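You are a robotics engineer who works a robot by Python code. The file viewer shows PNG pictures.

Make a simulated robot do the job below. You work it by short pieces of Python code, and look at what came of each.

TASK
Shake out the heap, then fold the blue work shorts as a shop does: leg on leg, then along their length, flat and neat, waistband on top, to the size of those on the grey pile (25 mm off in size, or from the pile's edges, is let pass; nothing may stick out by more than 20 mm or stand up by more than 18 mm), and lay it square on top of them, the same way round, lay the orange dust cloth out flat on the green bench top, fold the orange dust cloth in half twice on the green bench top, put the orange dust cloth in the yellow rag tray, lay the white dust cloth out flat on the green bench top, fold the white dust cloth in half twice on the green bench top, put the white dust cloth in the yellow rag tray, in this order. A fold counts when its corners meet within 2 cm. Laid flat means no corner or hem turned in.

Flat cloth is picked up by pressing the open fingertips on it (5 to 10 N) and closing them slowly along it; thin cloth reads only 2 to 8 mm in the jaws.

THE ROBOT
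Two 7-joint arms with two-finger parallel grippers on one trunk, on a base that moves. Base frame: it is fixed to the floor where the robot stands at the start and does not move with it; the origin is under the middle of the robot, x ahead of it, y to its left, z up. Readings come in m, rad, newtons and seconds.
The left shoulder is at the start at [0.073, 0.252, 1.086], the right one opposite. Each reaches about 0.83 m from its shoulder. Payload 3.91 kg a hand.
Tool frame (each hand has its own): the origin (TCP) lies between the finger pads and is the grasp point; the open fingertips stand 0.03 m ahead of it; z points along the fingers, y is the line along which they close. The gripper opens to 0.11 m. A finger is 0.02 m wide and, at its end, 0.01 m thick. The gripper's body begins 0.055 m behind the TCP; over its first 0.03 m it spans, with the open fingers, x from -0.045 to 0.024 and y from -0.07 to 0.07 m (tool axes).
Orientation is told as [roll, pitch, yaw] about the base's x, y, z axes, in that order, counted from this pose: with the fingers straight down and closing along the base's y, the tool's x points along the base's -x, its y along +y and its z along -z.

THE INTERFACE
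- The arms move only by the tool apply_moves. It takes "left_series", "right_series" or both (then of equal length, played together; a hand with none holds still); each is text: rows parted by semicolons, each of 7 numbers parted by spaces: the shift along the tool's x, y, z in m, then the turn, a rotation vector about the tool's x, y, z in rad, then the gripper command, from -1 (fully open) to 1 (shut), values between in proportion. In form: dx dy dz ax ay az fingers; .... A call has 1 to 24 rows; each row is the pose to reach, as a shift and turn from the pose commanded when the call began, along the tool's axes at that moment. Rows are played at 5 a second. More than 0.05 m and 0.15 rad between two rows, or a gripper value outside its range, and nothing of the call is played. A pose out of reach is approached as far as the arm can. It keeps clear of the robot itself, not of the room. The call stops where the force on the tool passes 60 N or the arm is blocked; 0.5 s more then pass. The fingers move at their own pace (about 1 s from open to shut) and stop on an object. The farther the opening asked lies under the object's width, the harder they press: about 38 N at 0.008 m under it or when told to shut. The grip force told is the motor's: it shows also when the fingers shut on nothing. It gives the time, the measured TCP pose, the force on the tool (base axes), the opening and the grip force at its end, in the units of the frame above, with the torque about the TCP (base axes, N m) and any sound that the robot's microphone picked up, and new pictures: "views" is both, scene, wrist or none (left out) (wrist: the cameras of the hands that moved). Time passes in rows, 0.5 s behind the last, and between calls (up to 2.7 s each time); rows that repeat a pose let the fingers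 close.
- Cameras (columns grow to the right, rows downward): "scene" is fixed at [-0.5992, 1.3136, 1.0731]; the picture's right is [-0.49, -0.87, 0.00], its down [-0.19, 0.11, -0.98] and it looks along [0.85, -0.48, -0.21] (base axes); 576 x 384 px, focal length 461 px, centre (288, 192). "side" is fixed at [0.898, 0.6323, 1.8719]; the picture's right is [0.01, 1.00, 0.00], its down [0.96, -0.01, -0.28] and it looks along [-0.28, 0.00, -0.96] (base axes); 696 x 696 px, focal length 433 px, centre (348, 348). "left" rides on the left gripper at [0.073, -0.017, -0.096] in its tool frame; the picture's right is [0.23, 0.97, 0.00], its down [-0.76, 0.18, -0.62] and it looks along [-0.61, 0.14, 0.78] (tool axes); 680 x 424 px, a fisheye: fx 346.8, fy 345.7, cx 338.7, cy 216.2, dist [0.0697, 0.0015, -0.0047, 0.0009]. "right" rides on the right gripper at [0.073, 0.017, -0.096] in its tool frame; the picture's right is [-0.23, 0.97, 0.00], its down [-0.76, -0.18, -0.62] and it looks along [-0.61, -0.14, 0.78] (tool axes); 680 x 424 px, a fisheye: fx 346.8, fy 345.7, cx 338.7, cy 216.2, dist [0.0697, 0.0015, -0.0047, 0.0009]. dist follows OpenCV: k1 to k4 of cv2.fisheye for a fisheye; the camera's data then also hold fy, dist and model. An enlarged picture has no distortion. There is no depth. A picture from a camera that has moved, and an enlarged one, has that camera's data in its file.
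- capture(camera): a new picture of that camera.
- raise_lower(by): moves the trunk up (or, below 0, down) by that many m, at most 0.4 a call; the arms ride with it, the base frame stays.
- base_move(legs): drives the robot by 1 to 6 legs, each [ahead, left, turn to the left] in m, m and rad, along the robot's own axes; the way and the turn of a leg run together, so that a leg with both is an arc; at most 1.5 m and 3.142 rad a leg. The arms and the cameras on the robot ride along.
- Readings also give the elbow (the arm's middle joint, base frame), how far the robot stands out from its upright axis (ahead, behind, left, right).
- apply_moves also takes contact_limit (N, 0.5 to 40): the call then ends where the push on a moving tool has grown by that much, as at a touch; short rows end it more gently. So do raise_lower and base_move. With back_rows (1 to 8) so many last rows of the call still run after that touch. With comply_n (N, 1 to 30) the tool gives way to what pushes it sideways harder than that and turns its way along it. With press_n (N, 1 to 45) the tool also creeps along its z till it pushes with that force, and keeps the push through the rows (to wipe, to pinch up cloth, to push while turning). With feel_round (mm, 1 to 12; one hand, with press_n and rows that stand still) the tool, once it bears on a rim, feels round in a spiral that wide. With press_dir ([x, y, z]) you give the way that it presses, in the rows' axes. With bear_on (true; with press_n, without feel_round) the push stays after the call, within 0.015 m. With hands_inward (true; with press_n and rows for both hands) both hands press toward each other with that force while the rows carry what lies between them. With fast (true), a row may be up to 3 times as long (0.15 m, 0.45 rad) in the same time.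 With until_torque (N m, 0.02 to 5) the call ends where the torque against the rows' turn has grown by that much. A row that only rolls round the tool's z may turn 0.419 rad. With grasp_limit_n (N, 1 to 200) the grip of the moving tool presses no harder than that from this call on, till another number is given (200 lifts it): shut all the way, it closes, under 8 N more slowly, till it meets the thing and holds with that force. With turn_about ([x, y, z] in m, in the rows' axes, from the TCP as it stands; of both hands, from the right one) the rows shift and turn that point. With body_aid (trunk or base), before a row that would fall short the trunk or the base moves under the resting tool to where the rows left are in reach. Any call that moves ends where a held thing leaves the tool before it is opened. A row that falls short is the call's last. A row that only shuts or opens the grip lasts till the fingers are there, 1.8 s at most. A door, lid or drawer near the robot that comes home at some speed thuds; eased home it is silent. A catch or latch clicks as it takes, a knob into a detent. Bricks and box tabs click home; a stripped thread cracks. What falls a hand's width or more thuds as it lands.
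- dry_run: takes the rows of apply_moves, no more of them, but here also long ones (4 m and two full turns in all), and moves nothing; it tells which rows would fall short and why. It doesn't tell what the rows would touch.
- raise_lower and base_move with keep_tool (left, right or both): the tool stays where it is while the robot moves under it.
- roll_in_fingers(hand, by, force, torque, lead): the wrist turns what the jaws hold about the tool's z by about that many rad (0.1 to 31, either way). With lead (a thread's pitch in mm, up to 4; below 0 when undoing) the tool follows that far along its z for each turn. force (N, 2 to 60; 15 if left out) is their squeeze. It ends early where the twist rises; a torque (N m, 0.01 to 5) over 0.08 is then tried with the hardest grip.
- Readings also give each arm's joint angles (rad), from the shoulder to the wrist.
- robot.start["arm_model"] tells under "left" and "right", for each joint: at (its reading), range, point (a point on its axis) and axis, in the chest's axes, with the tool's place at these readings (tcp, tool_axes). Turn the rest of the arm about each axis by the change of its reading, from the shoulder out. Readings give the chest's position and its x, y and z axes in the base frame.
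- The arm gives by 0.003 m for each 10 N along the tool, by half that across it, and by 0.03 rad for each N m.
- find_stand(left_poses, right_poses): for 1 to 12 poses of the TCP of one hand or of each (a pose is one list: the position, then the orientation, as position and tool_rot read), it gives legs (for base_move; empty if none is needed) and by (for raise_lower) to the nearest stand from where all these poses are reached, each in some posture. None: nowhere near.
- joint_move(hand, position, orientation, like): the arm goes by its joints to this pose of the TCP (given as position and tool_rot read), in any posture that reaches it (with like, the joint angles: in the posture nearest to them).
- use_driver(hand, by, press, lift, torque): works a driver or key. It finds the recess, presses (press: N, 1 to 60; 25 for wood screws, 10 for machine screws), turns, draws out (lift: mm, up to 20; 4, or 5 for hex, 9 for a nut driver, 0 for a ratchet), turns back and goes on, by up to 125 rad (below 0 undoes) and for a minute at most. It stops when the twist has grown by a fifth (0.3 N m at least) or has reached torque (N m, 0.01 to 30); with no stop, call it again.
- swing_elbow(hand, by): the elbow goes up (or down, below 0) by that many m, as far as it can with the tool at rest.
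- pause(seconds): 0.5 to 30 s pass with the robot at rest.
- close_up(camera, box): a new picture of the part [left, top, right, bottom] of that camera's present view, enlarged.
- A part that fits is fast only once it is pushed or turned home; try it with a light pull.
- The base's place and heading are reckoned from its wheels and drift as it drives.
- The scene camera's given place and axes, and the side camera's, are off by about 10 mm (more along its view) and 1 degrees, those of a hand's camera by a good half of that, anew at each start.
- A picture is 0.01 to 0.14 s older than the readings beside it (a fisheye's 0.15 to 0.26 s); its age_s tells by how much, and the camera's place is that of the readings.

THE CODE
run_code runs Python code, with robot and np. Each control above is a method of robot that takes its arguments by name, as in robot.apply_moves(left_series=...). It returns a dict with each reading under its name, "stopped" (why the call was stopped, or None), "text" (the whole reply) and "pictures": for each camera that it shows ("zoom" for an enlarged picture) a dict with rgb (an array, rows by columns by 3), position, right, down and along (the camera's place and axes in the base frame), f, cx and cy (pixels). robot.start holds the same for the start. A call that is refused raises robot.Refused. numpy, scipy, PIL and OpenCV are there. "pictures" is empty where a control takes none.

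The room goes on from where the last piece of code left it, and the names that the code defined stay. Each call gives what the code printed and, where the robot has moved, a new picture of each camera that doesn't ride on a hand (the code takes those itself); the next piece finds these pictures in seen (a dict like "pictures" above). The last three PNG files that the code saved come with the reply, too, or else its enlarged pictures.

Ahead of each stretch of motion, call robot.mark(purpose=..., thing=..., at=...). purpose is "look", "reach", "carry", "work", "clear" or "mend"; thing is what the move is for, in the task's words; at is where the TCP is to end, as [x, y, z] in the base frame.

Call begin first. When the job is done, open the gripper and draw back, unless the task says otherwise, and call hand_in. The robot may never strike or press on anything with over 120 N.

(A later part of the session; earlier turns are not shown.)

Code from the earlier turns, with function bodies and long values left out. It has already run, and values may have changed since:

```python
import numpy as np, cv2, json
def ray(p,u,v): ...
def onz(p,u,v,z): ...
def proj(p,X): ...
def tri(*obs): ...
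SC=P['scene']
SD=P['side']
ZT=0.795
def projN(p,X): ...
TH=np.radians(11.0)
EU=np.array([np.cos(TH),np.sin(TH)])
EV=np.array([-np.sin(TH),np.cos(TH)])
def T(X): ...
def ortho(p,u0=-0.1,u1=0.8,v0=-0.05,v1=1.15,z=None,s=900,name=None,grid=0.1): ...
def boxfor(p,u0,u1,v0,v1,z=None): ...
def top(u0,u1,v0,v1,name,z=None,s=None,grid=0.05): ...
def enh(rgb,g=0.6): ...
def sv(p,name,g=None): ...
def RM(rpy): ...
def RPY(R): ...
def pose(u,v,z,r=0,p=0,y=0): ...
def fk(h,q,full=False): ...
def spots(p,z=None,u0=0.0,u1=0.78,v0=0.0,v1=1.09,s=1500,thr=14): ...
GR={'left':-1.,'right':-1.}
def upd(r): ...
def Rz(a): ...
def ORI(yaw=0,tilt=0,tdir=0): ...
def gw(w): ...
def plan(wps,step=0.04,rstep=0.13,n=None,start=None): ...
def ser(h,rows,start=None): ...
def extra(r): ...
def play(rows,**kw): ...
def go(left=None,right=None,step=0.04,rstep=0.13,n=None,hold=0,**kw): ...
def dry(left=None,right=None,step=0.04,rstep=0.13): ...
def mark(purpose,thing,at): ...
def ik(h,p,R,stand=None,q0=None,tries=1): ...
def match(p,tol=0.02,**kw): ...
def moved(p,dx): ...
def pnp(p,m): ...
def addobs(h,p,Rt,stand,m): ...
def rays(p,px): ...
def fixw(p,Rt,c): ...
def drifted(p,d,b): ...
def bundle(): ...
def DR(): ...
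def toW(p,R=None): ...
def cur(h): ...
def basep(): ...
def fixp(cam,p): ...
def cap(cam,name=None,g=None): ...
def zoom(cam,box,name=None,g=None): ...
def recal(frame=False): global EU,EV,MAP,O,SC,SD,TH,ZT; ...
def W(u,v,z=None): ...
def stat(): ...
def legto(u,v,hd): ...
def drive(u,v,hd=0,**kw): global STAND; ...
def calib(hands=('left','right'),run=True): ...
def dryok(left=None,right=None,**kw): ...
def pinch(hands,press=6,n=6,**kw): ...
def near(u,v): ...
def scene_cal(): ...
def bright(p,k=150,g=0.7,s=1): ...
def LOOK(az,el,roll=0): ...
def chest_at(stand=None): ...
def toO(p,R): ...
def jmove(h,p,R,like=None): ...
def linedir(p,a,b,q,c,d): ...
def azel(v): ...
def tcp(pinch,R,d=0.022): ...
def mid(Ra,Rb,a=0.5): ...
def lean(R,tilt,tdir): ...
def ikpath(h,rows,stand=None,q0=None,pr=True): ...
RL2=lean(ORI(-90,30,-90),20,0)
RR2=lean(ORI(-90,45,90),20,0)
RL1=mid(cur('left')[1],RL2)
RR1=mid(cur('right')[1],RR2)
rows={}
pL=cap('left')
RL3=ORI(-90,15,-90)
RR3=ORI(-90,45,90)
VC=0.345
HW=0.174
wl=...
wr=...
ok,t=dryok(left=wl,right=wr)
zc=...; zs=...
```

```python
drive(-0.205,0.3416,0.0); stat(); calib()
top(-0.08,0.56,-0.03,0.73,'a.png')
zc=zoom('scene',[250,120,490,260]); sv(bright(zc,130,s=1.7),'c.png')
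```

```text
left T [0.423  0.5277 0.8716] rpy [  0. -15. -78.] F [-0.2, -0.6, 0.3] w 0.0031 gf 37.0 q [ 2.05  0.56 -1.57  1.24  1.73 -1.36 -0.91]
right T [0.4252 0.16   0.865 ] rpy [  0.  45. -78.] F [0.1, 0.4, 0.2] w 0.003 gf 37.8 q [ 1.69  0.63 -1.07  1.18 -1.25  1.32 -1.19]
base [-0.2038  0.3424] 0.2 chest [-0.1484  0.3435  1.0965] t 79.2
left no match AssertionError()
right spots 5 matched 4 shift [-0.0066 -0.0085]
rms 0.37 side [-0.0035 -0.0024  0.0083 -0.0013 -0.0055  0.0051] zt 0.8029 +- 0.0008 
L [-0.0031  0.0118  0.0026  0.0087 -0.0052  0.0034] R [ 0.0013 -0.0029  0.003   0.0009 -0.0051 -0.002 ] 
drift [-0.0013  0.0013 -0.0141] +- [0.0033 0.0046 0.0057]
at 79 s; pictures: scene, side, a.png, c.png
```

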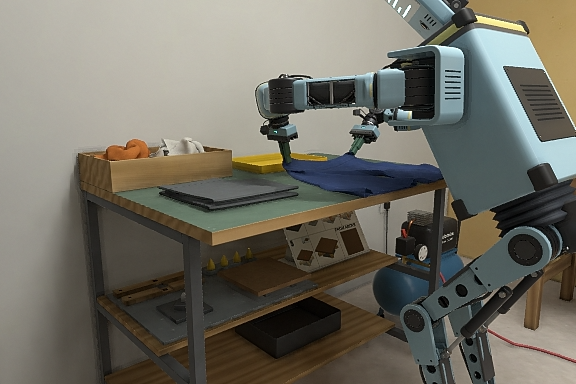

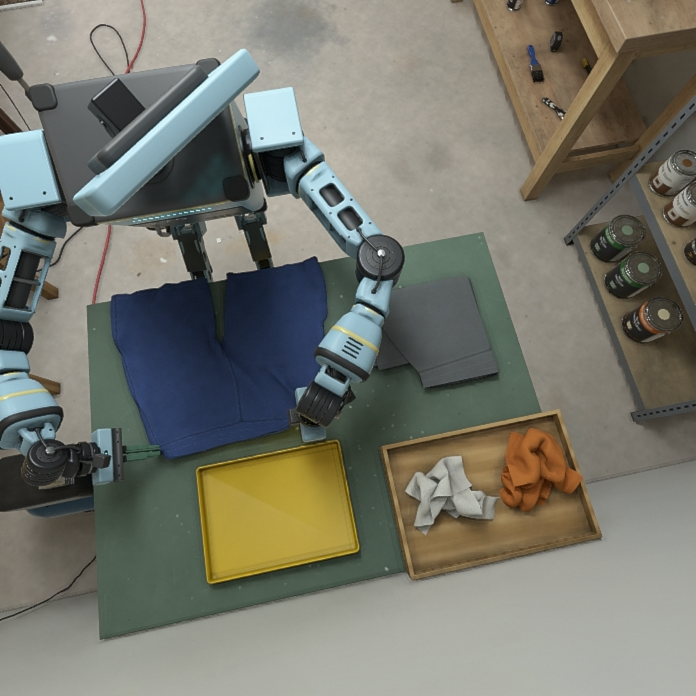

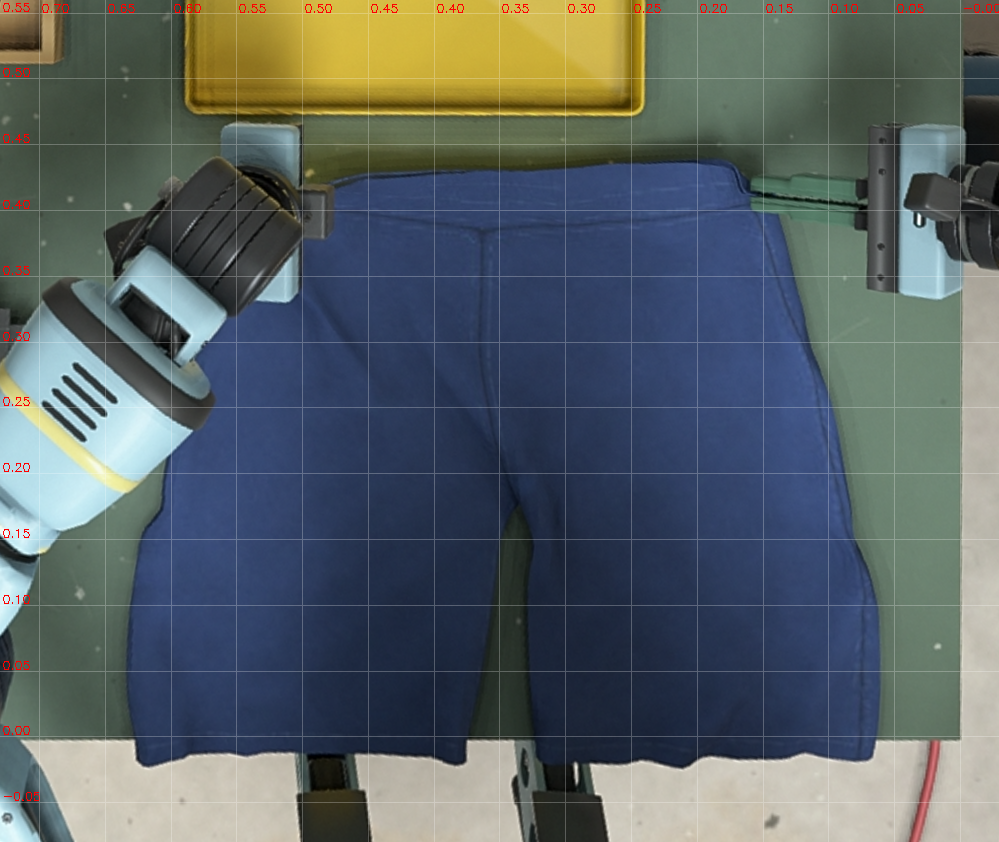

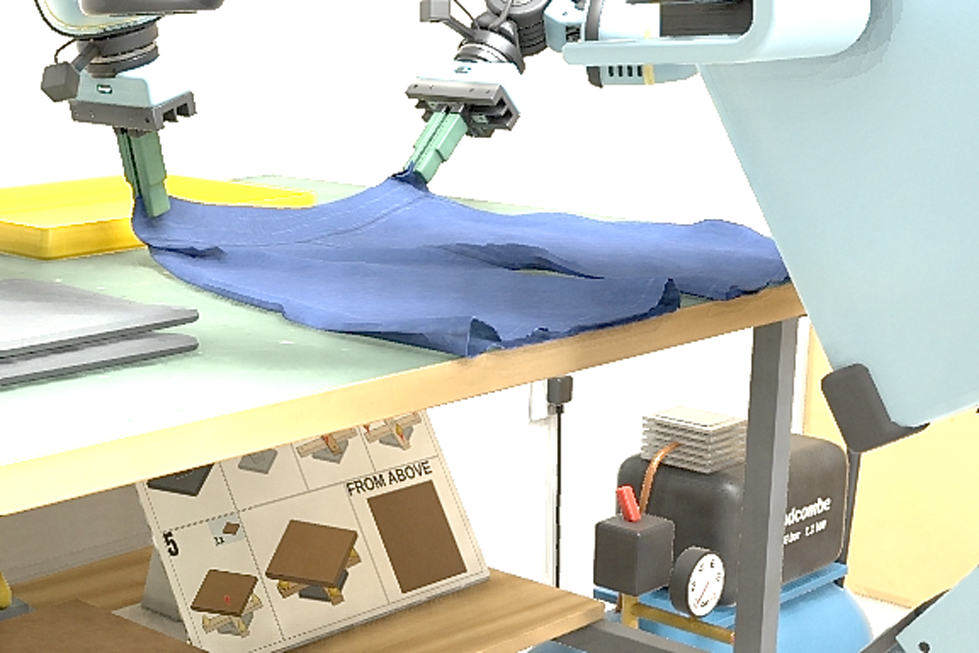

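```python
for uv in[(460,219),(449,200),(420,128)]:
    o,d=ray(SC,*uv); t=(0.50-T(o)[1])/(d[:2]@EV); print(uv,T(o+d*t))
print(T(tri((SC,420,128),(SD,262,205))[0]))
def rel(stand,p,R):
    b=basep(); Q=Rz(np.degrees(b[2]-TH)-stand[2]); return np.r_[b[:2],0]+Q@(np.array(p)-W(stand[0],stand[1],0)),Q@R
def dry_at(stand,left=None,right=None):
    a={}
    for h,v in(('left',left),('right',right)):
        if v: a[h+'_series']=ser(h,[rel(stand,w[0],w[1])+(GR[h],) for w in v])
    return robot.dry_run(**a)['text']
def robxy(stand,u,v):
    a=np.radians(stand[2]); d=np.array([u-stand[0],v-stand[1]]); return np.array([d[0]*np.cos(a)+d[1]*np.sin(a),-d[0]*np.sin(a)+d[1]*np.cos(a)])
for st in[(-0.25,0.75,-30),(-0.24,0.80,-40),(-0.22,0.80,-45),(-0.25,0.85,-45),(-0.24,0.72,-45)]:
    print(st,robxy(st,0.45,0.52),robxy(st,0.02,0.615),ik('left',tcp(W(0.45,0.52,0.815),RL3),RL3,st),ik('right',W(0.02,0.615,0.835),ORI(0),st,q0=[2.2,0.1,-1.3,1.8,-1.4,1.8,-1.3]))
```

```text
(460, 219) [-0.2197  0.5     0.7645]
(449, 200) [-0.1864  0.5     0.8081]
(420, 128) [-0.0904  0.5     0.9865]
[-0.0918  0.5146  0.9832]
(-0.25, 0.75, -30) [0.7212 0.1508] [0.3013 0.0181] (np.float64(0.0), array([ 2.  ,  0.22, -1.59,  0.64,  1.7 , -1.26, -0.66]), array([0.2466, 0.8049, 1.052 ])) (np.float64(0.0), array([ 1.95,  0.16, -1.65,  2.15, -1.76,  1.57, -1.67]), array([-0.0398,  0.3123,  1.0305]))
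(-0.24, 0.8, -40) [0.7086 0.229 ] [0.3181 0.0254] (np.float64(0.0), array([ 2.01,  0.46, -1.6 ,  0.88,  1.67, -1.22, -0.47]), array([0.2929, 0.8383, 1.0547])) (np.float64(0.0), array([ 1.96,  0.15, -1.65,  2.08, -1.75,  1.55, -1.9 ]), array([-0.1067,  0.3338,  1.0352]))
(-0.22, 0.8, -45) [0.6718 0.2758] [0.3005 0.0389] (np.float64(0.0), array([ 2.01,  0.67, -1.61,  1.17,  1.61, -1.2 , -0.3 ]), array([0.3363, 0.8594, 1.0576])) (np.float64(0.0), array([ 1.97,  0.09, -1.66,  2.09, -1.75,  1.55, -1.92]), array([-0.1136,  0.337 ,  1.0362]))
(-0.25, 0.85, -45) [0.7283 0.2616] [0.3571 0.0247] (np.float64(0.0), array([ 2.01,  0.41, -1.59,  0.7 ,  1.69, -1.23, -0.53]), array([0.2782, 0.8291, 1.0538])) (np.float64(0.0), array([ 1.97,  0.18, -1.64,  1.98, -1.73,  1.54, -2.11]), array([-0.1642,  0.3678,  1.0388]))
(-0.24, 0.72, -45) [0.6293 0.3465] [0.2581 0.1096] (np.float64(0.0), array([ 2.  ,  0.89, -1.6 ,  1.34,  1.62, -1.2 , -0.35]), array([0.3235, 0.8536, 1.0601])) (np.float64(0.0), array([ 1.97, -0.16, -1.68,  1.95, -1.73,  1.54, -1.81]), array([-0.0813,  0.3238,  1.0389]))
at 79 s; pictures: none, as the robot has not moved
```

```python
wl=[(tcp(W(0.440,VC+HW,0.835),RL3),RL3),(tcp(W(0.448,VC+HW,0.821),RL3),RL3)]
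wr=[(tcp(W(0.440,VC-HW,0.835),RR3),RR3),(tcp(W(0.448,VC-HW,0.821),RR3),RR3)]
S1=(-0.22,0.80,-45)
ok,t=dryok(left=wl,right=wr); print(t)
if ok:
    mark('work','blue work shorts',wl[-1][0])
    go(left=wl,right=wr,step=0.012); stat()
    p,R=cur('right')
    b=basep(); Sn=(*T([b[0],b[1],0])[:2],np.degrees(b[2]-TH))
    pr_,Rr_=rel(S1,W(0.02,0.615,0.95),ORI(0))
    print(T(pr_),np.degrees(RPY(Rr_)))
    wr=[(p-0.04*R[:,2]+[0,0,0.02],R,gw(0.03)),(W(0.28,0.17,0.98),mid(R,Rr_,0.45),gw(0.04)),(pr_,Rr_,gw(0.05))]
    print(dryok(right=wr))
    print(dry_at(S1,left=[cur('left')],right=[(W(0.02,0.615,0.95),ORI(0)),(W(0.02,0.615,0.832),ORI(0))]))
    cap('right','a.png',0.6)
```

```text
every row is in reach
>> left joints allow a turn about the tool's z of: [1.92, -4.014] | right joints allow a turn about the tool's z of: [4.363, -1.571]
left T [0.4492 0.5258 0.8444] rpy [  0. -15. -78.] F [0.0, -1.3, 3.2] w 0.0031 gf 37.3 q [ 2.    0.46 -1.55  1.02  1.73 -1.35 -1.03]
right T [0.4459 0.1558 0.8374] rpy [  0.  45. -78.] F [-1.3, 2.1, 0.8] w 0.003 gf 38.2 q [ 1.7   0.51 -1.08  0.94 -1.26  1.34 -1.32]
base [-0.2084  0.3389] -0.1 chest [-0.1539  0.3396  1.0966] t 80.5
[0.0922 0.3771 0.95  ] [ 0.      0.     56.1684]
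(True, 'every row is in reach')
Traceback (most recent call last):
  File "code40", line 15, in <module>
    print(dry_at(S1,left=[cur('left')],right=[(W(0.02,0.615,0.95),ORI(0)),(W(0.02,0.615,0.832),ORI(0))]))
          ~~~~~~^^^^^^^^^^^^^^^^^^^^^^^^^^^^^^^^^^^^^^^^^^^^^^^^^^^^^^^^^^^^^^^^^^^^^^^^^^^^^^^^^^^^^^^^
  File "code39", line 11, in dry_at
    return robot.dry_run(**a)['text']
           ~~~~~~~~~~~~~^^^^^
Refused: give rows for one hand, or as many for the one as for the other
at 80 s; pictures: scene, side
```

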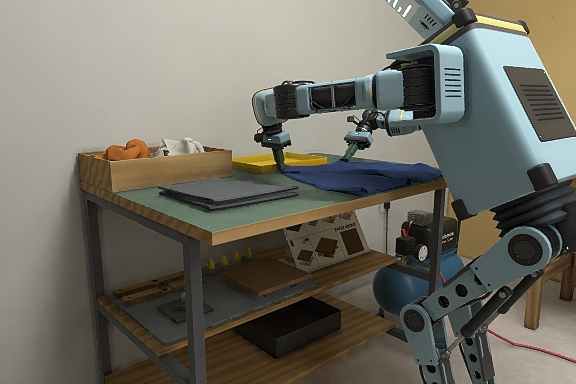

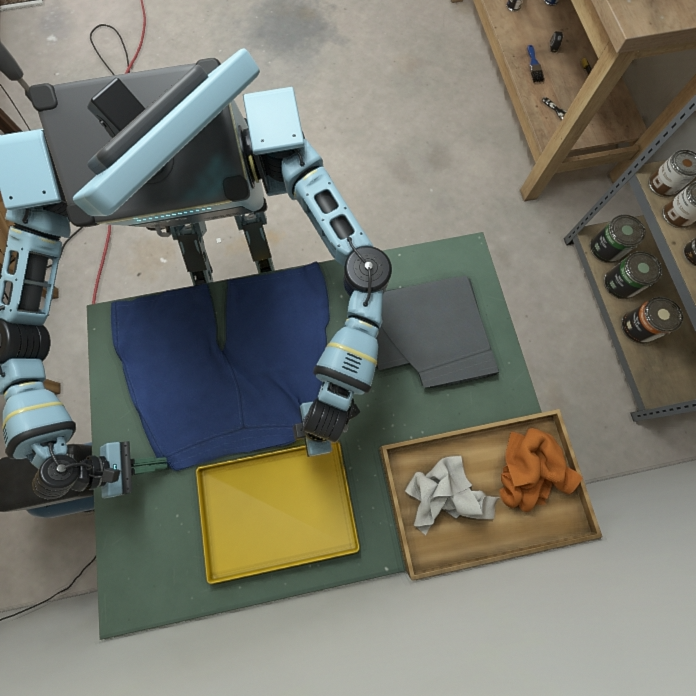

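```python
a=bright(cap('left'),200,0.6);b=bright(cap('right'),200,0.6); sv(np.vstack([a,b]),'a.png')
top(-0.08,0.56,-0.03,0.73,'b.png')
zc=zoom('scene',[250,130,370,210]); sv(bright(zc,150,s=1.7),'c.png')
print(dry_at(S1,right=[(W(0.02,0.615,0.95),ORI(0)),(W(0.02,0.615,0.832),ORI(0))]))
print(dry_at(S1,left=[cur('left')]))
```

```text
every row is in reach
every row is in reach
at 80 s; pictures: scene, side, a.png, b.png, c.png
```

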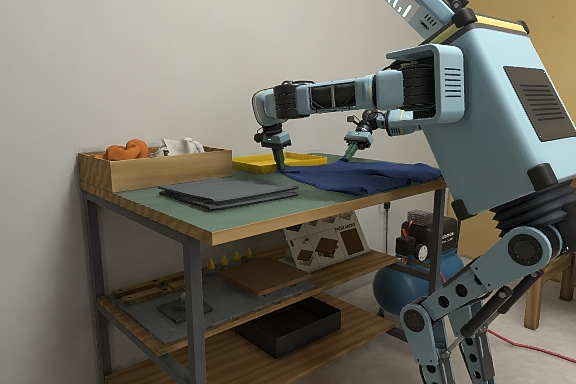

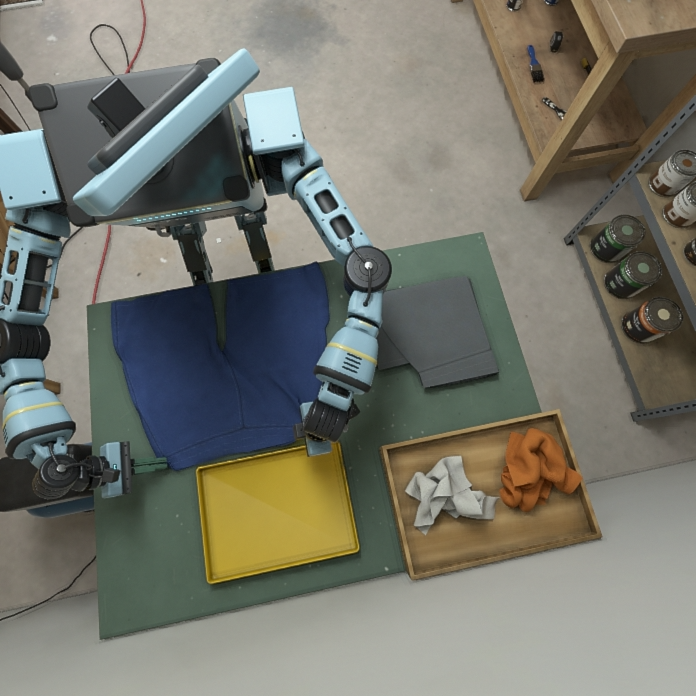

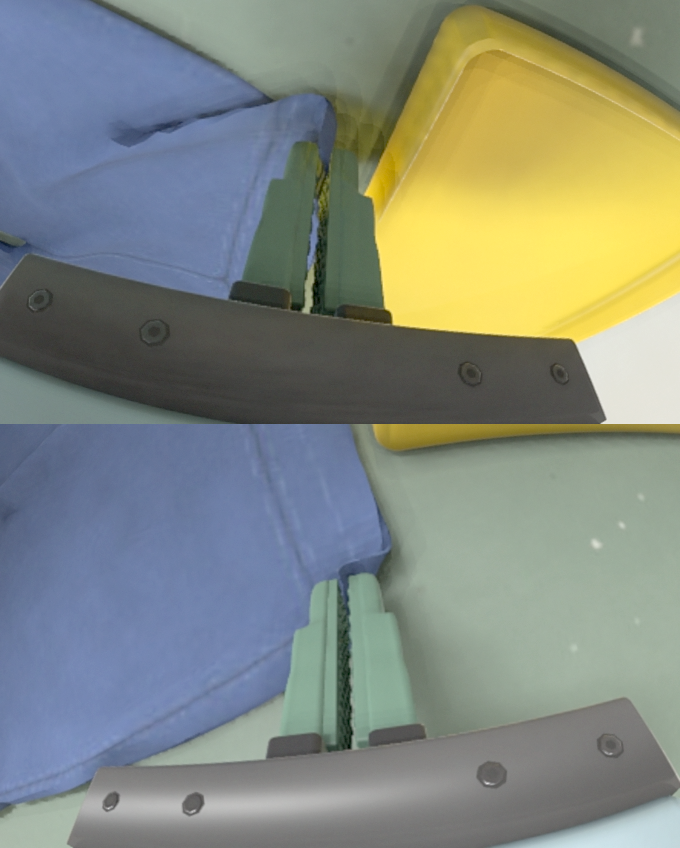

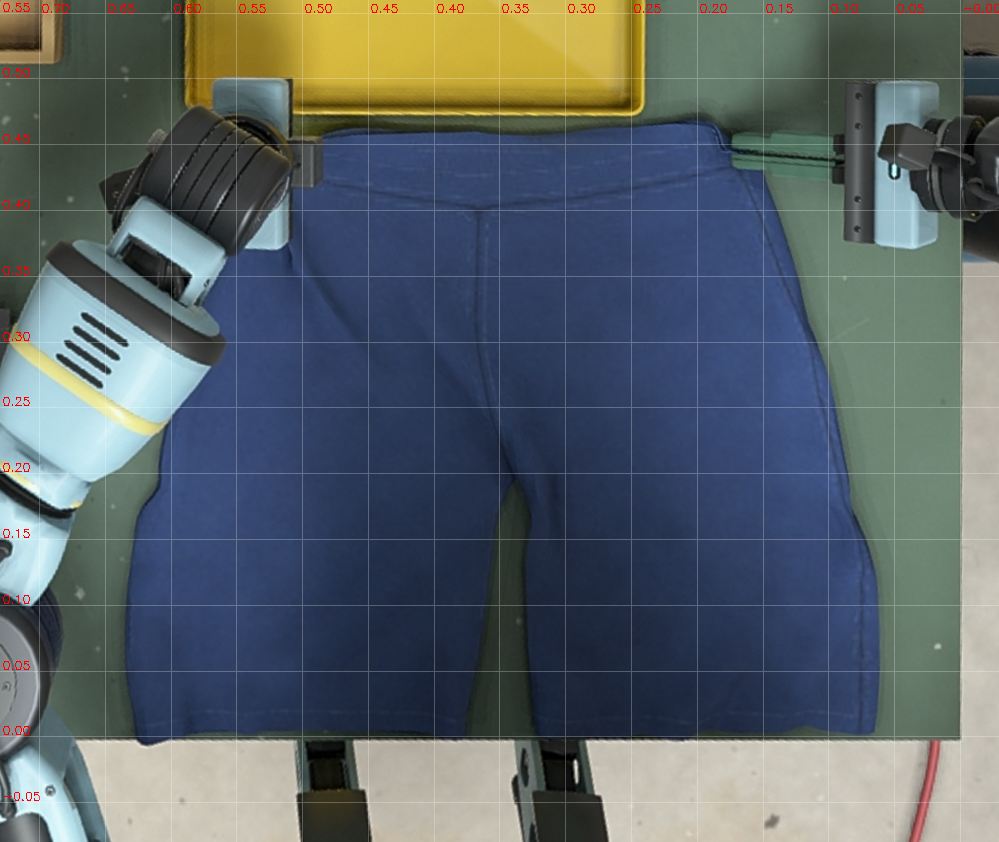

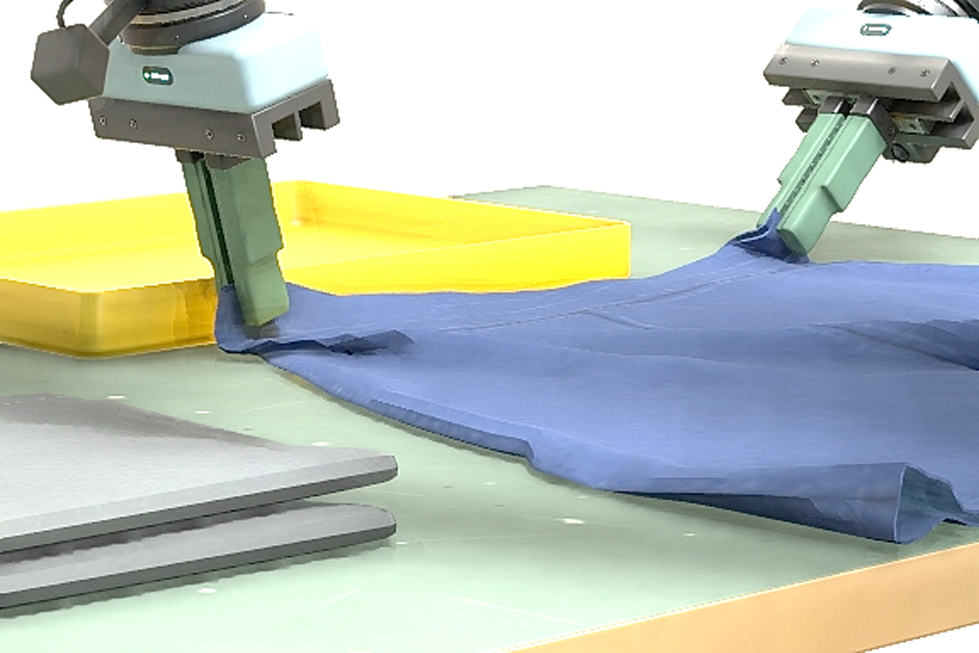

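```python
pl_,Rl_=rel(S1,W(0.44,0.54,0.95),ORI(0)); pr_,Rr_=rel(S1,W(0.02,0.615,0.95),ORI(0))
p,R=cur('right'); q,Q=cur('left')
wr=[(p-0.035*R[:,2]+[0,0,0.02],R,gw(0.022)),(W(0.28,0.19,0.97),mid(R,Rr_,0.45),gw(0.04)),(pr_,Rr_,gw(0.05))]
wl=[(q+[0,0,0.045],Q,gw(0.016)),((q+pl_)/2+[0,0,0.04],mid(Q,Rl_,0.45),gw(0.04)),(pl_,Rl_,gw(0.05))]
ok,t=dryok(left=wl,right=wr); print(t)
if ok:
    mark('clear','blue work shorts',pl_)
    GR['left']=gw(0.016); GR['right']=gw(0.022)
    rows=plan({'left':wl,'right':wr})
    rows['left']=[(q+[0,0,0.002],Q,gw(0.016))]*3+rows['left']; rows['right']=[(p,R,gw(0.022))]*3+rows['right']
    play(rows); stat()
    top(-0.08,0.56,-0.03,0.73,'b.png')
    zc=zoom('scene',[250,130,450,230]); sv(bright(zc,150,s=1.9),'c.png')
```

```text
every row is in reach
>> left joints allow a turn about the tool's z of: [4.189, -1.745] | right joints allow a turn about the tool's z of: [5.061, -1.047]
left T [0.4429 0.6193 0.9478] rpy [ 0. -0. 57.] F [-0.1, 0.1, 0.5] w 0.0504 gf 0.1 q [ 2.24  0.56 -1.67  1.08  1.68 -1.6   1.3 ]
right T [0.0931 0.3778 0.9497] rpy [-0.  0. 57.] F [0.5, 0.1, -1.0] w 0.0495 gf 0.1 q [ 2.11  0.07 -1.4   2.08 -1.48  1.73 -1.92]
base [-0.2084  0.3389] -0.1 chest [-0.1533  0.3394  1.0964] t 86.2
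at 86 s; pictures: scene, side, b.png, c.png
```

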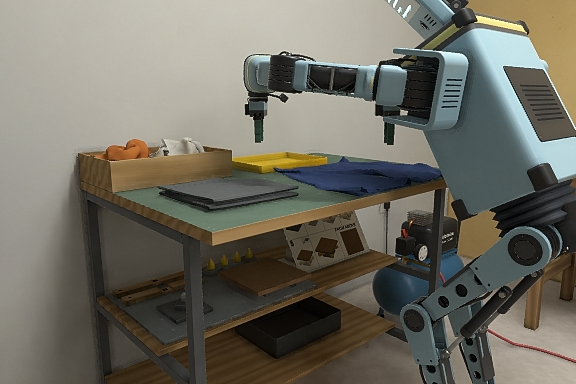

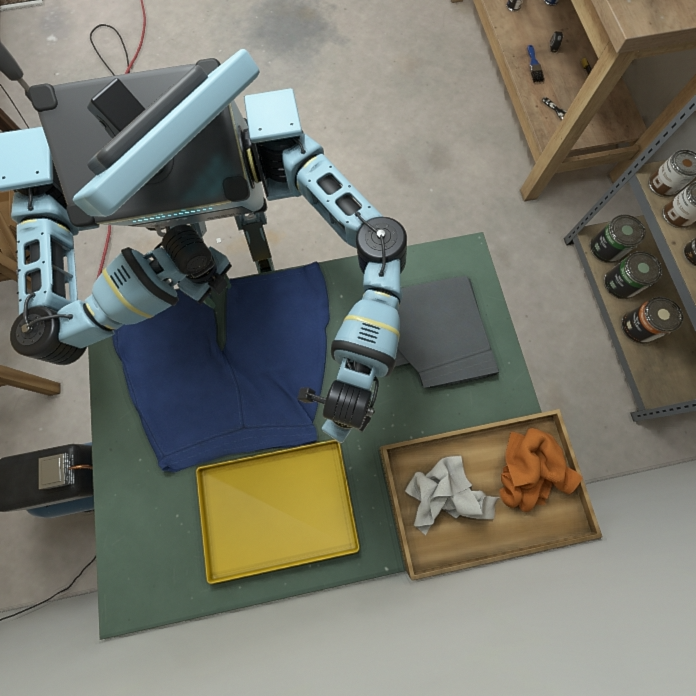

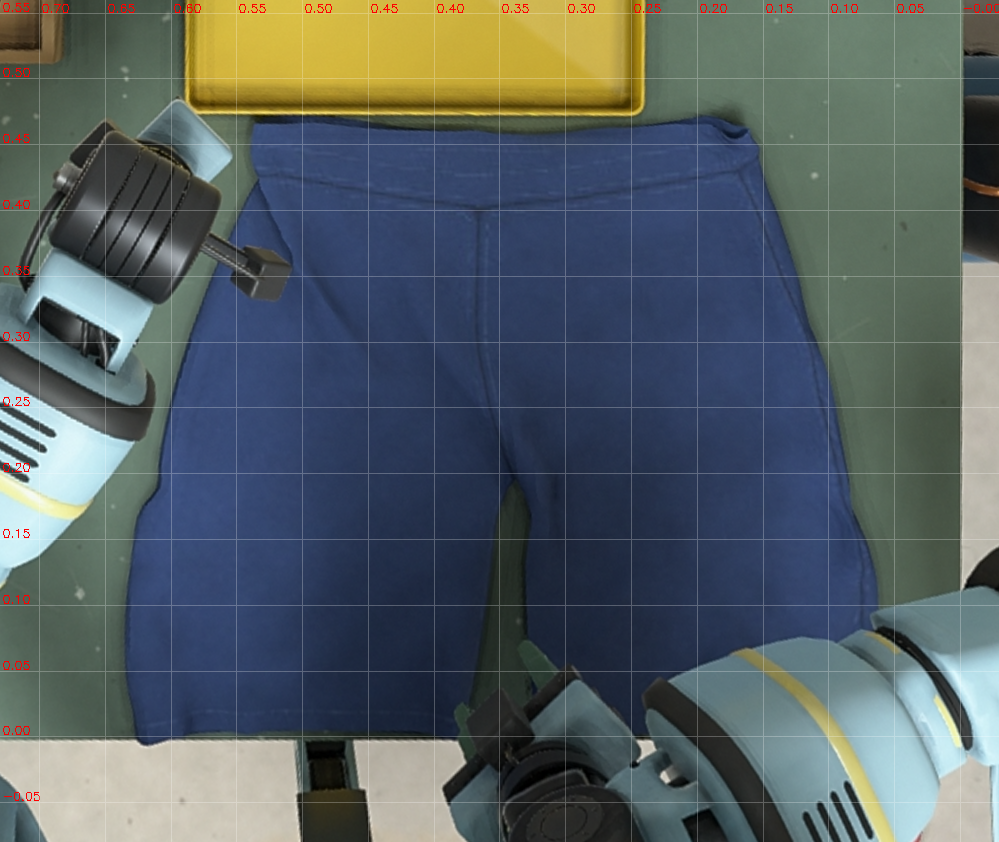

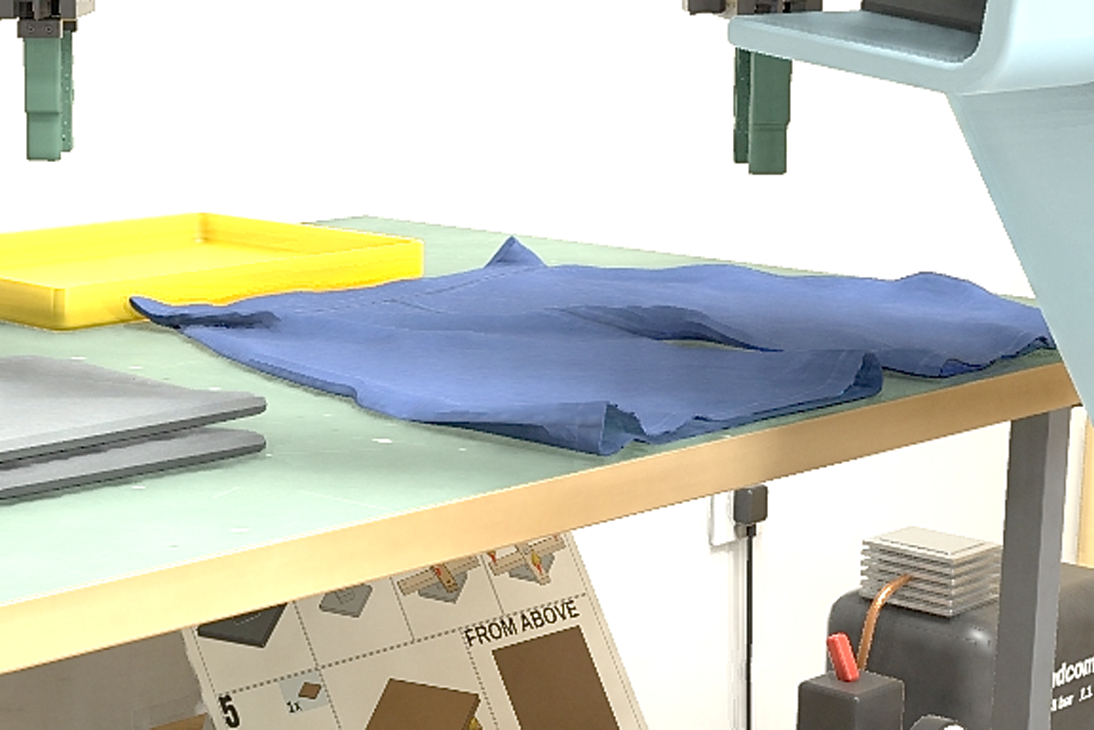

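```python
calib()
ZFLAT=zoom('side',boxfor(SD,-0.08,0.56,-0.03,0.73))
sv(bright(zoom('side',[140,430,200,490]),120,0.7),'a.png')
mark('reach','blue work shorts',W(0.02,0.615,0.833))
drive(*S1); stat(); calib()
a=bright(cap('left'),200,0.6);b=bright(cap('right'),200,0.6); sv(np.vstack([a,b]),'b.png')
top(-0.08,0.56,-0.03,0.73,'c.png');
```

```text
left spots 24 matched 14 shift [ 0.0048 -0.003 ]
right spots 4 matched 4 shift [ 0.0063 -0.0007]
rms 0.41 side [-0.0056 -0.0031  0.0103 -0.0016 -0.0078  0.0073] zt 0.8026 +- 0.0006 
L [-0.0025  0.0088  0.0027  0.0082 -0.0066  0.0019] R [ 0.001  -0.0062  0.0029  0.0009 -0.0059 -0.0037] 
drift [ 0.0031 -0.0019 -0.0116] +- [0.001  0.0013 0.002 ]
left T [0.433  0.5273 0.948 ] rpy [-0. -0. 12.] F [0.6, 1.3, 0.9] w 0.0504 gf 0.1 q [ 2.25  0.56 -1.67  1.08  1.68 -1.6   1.3 ]
right T [0.0136 0.6017 0.9495] rpy [-0.  0. 12.] F [0.0, 1.0, -0.2] w 0.0495 gf 0.0 q [ 2.1   0.08 -1.4   2.08 -1.48  1.73 -1.92]
base [-0.2275  0.7926] -45.1 chest [-0.1871  0.7515  1.0971] t 90.8
left spots 15 matched 8 shift [0.0036 0.0096]
right no match AssertionError()
rms 0.44 side [-0.0058 -0.0032  0.0104 -0.0015 -0.008   0.0074] zt 0.8026 +- 0.0006 
L [-0.0026  0.0088  0.0026  0.0082 -0.0065  0.0019] R [ 0.001  -0.0062  0.0029  0.0009 -0.0059 -0.0037] 
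drift [ 0.0047  0.0044 -0.0054] +- [0.0008 0.002  0.003 ]
at 91 s; pictures: scene, side, a.png, b.png, c.png
```

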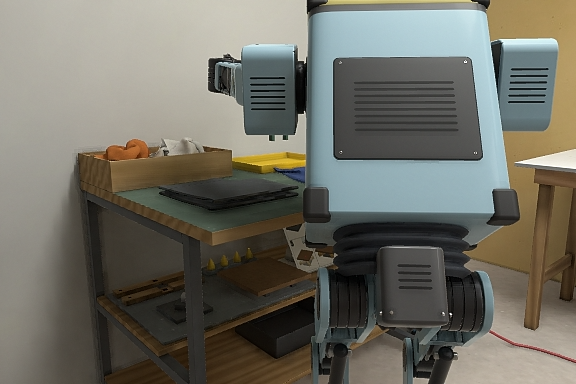

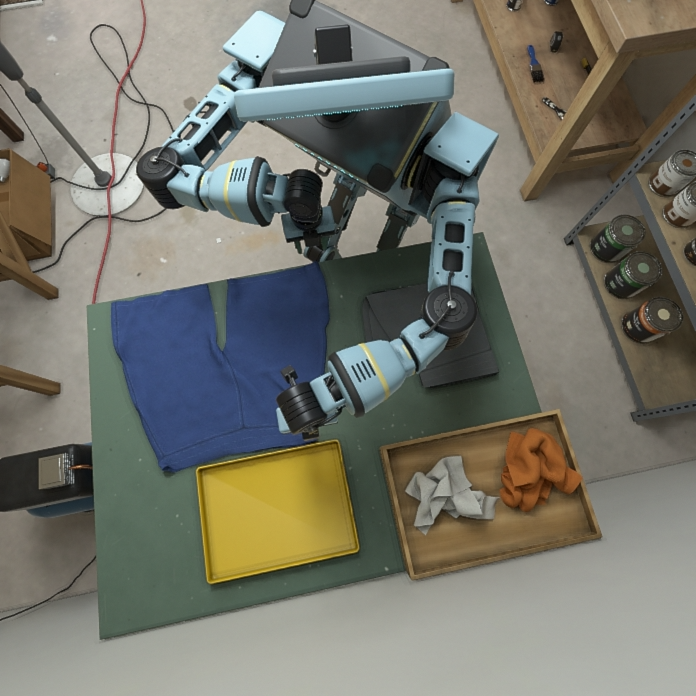

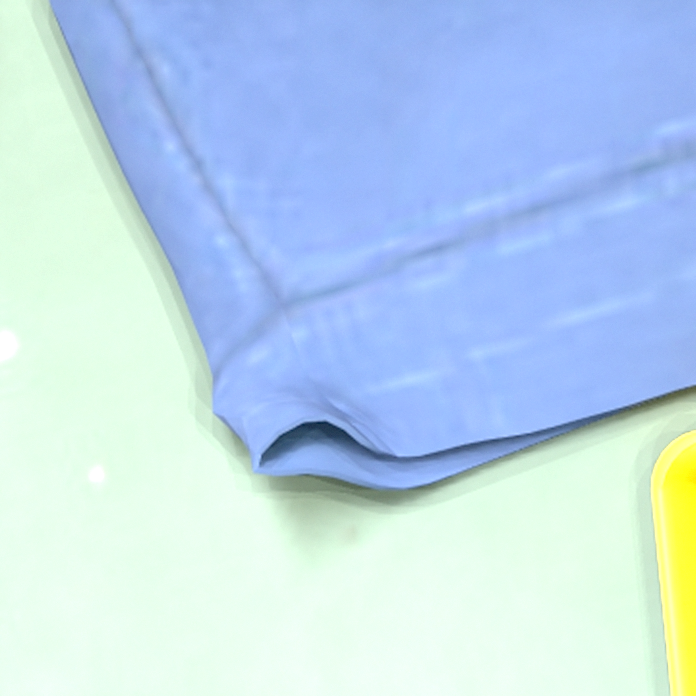

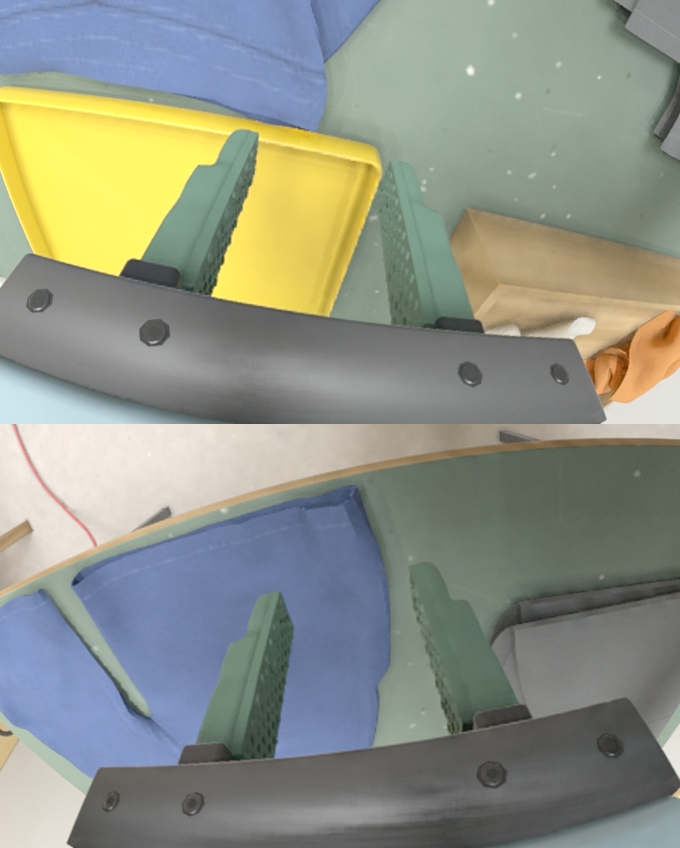

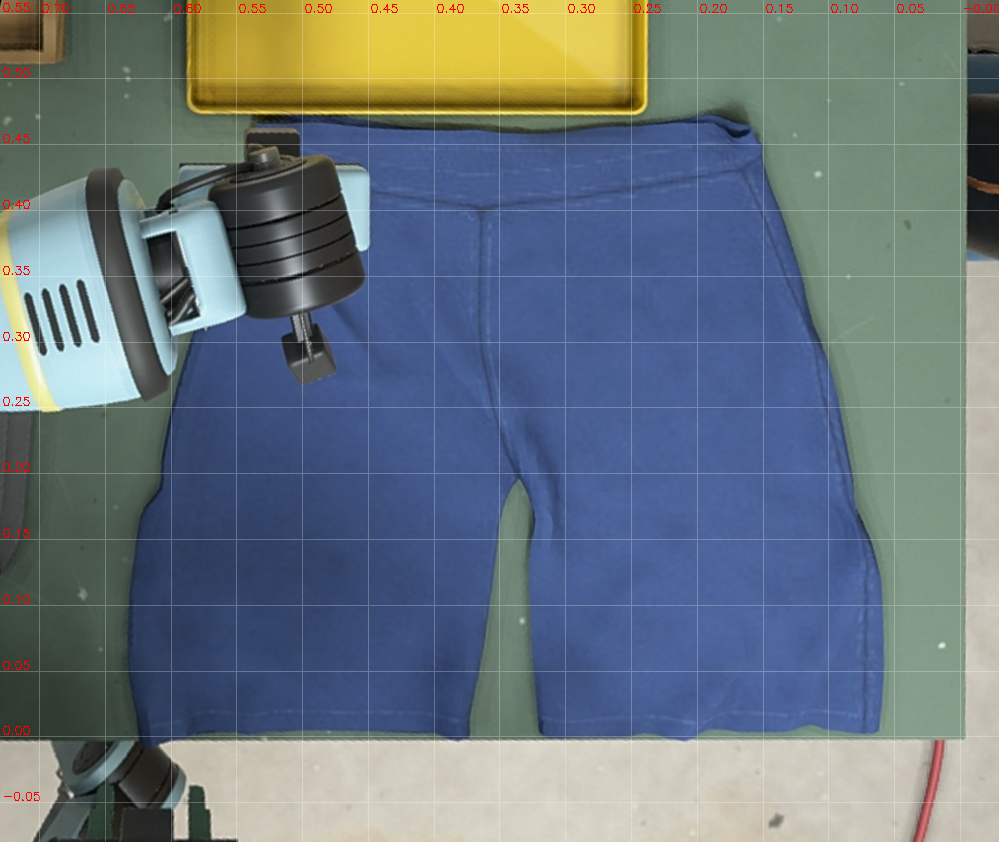

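```python
zr=zoom('right',[270,30,420,150]); sv(bright(zr,170,0.8),'a.png')
pR=cap('right'); pL=cap('left')
a=ortho(pR,-0.04,0.12,0.53,0.70,z=ZT+0.01,s=3000,grid=0.02); b=ortho(pL,0.35,0.51,0.45,0.62,z=ZT+0.01,s=3000,grid=0.02)
n=min(len(a),len(b)); sv(np.hstack([enh(a[:n],0.7),enh(b[:n],0.7)]),'b.png')
zs=zoom('side',[295,245,345,295]); sv(bright(zs,120,0.8),'c.png')
```

```text
at 91 s; pictures: a.png, b.png, c.png
```

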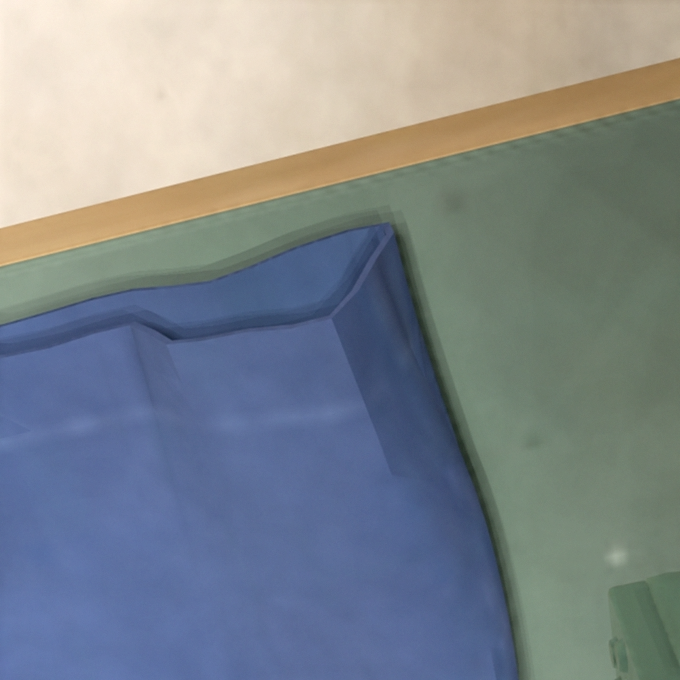

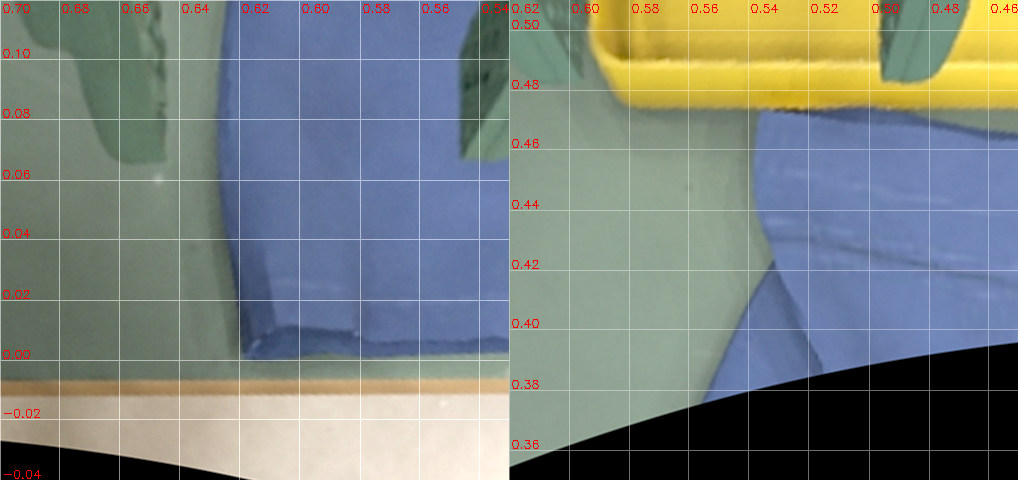

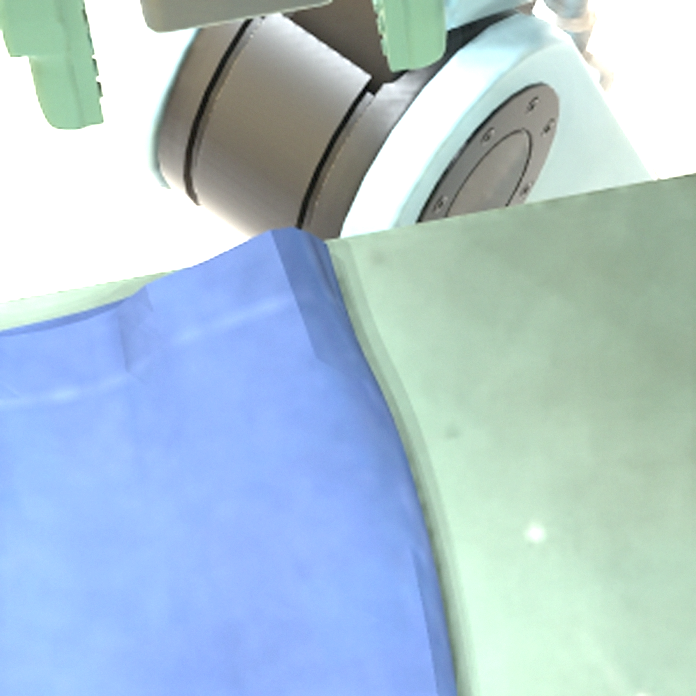

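```python
def v3(u,v,z=0): return np.r_[u*EU+v*EV,z]
def pinch2(sh,press=6,n=6,pre=2,**kw):
    """sh: {hand: world shift during closing}"""
    rows={}
    for h,d in sh.items():
        p,R=cur(h); g0=GR[h]
        rows[h]=[(p,R,g0)]*pre+[(p+np.array(d)*a,R,g0+(1-g0)*a) for a in np.linspace(0,1,n+1)[1:]]+[(p+np.array(d),R,1.)]
    return play(rows,press_n=press,**kw)
gl=W(0.446,0.529,ZT+0.036); gr=W(0.019,0.609,ZT+0.036)
wl=[(gl+[0,0,0.04],ORI(0),gw(0.036)),(gl,)]; wr=[(gr+[0,0,0.04],ORI(0),gw(0.04)),(gr,)]
ok,t=dryok(left=wl,right=wr); print(t)
if ok:
    mark('reach','blue work shorts',gr)
    go(left=wl,right=wr,step=0.025); stat()
    a=bright(cap('left'),200,0.6);b=bright(cap('right'),200,0.6); sv(np.vstack([a,b]),'a.png')
```

```text
every row is in reach
>> left joints allow a turn about the tool's z of: [4.189, -1.745] | right joints allow a turn about the tool's z of: [5.061, -1.047]
left T [0.4453 0.5286 0.8397] rpy [ 0. -0. 12.] F [-0.1, -0.3, -0.1] w 0.0365 gf 0.0 q [ 2.07  0.51 -1.7   0.97  1.62 -1.43  1.24]
right T [0.0202 0.6099 0.838 ] rpy [ 0.  0. 12.] F [-0.1, -0.5, -0.2] w 0.0409 gf 0.1 q [ 1.93  0.09 -1.62  2.08 -1.75  1.59 -1.94]
base [-0.2247  0.7986] -44.7 chest [-0.1843  0.7577  1.0976] t 92.4
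at 92 s; pictures: scene, side, a.png
```

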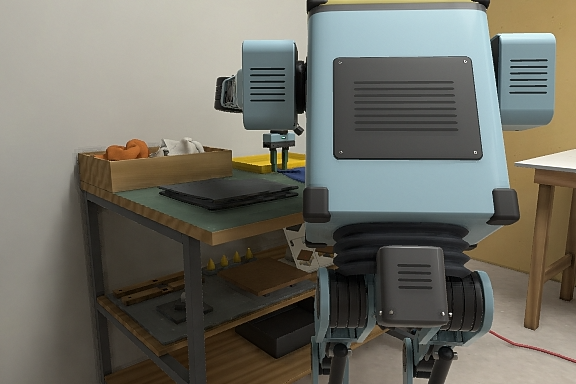

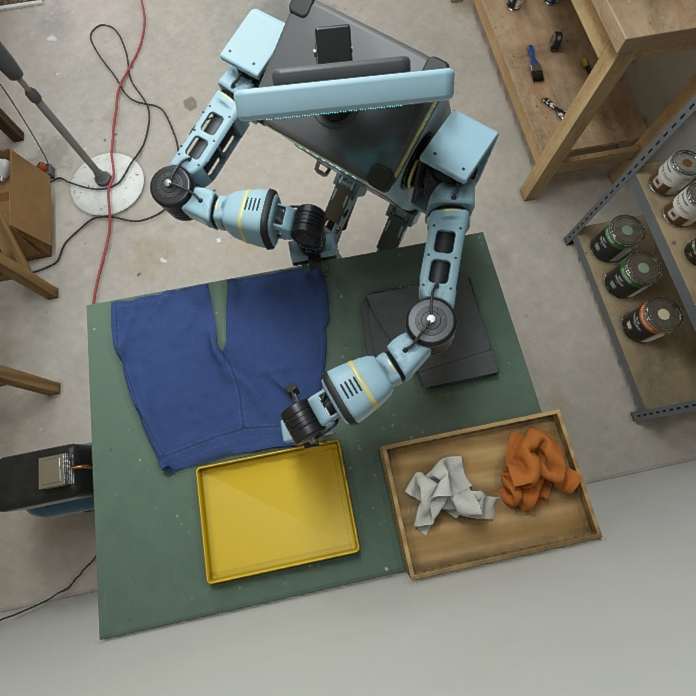

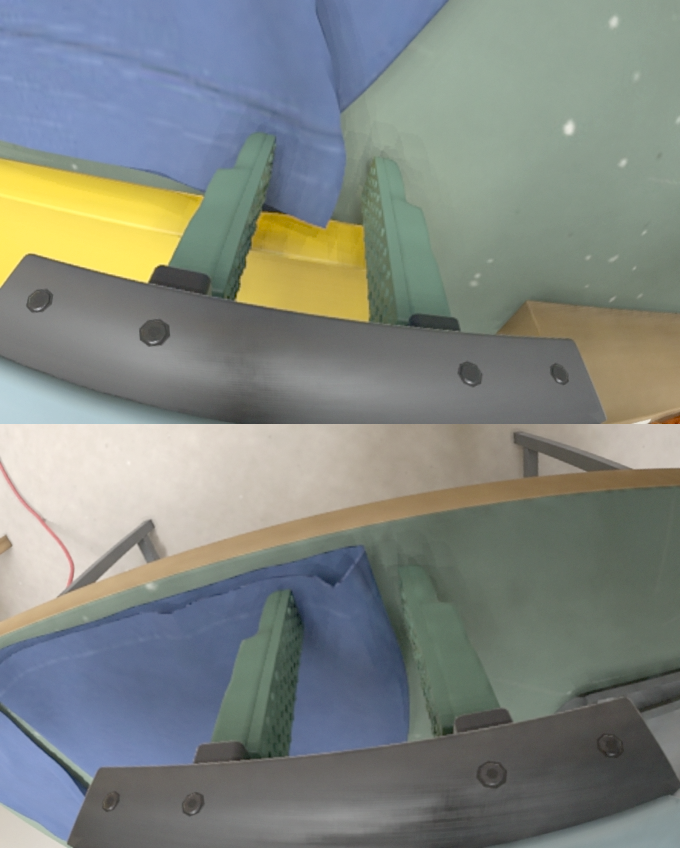

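```python
mark('work','blue work shorts',gr)
pinch2({'left':v3(0,-0.014),'right':v3(0,-0.016)},press=6); stat()
a=bright(cap('left'),200,0.6);b=bright(cap('right'),200,0.6); sv(np.vstack([a,b]),'a.png')
top(-0.08,0.56,-0.03,0.73,'c.png');
```

```text
>> left joints allow a turn about the tool's z of: [4.189, -1.745] | right joints allow a turn about the tool's z of: [5.061, -1.047]
left T [0.4437 0.5149 0.8328] rpy [-0. -0. 12.] F [-1.3, 1.8, 6.0] w 0.009 gf 13.8 q [ 2.05  0.45 -1.69  0.89  1.62 -1.43  1.22]
right T [0.019  0.5958 0.8321] rpy [ 0. -0. 12.] F [0.5, 1.6, 4.9] w 0.0028 gf 34.5 q [ 1.93  0.14 -1.63  2.08 -1.77  1.58 -1.98]
base [-0.2246  0.7987] -44.7 chest [-0.1841  0.7571  1.0967] t 94.5
at 95 s; pictures: scene, side, a.png, c.png
```

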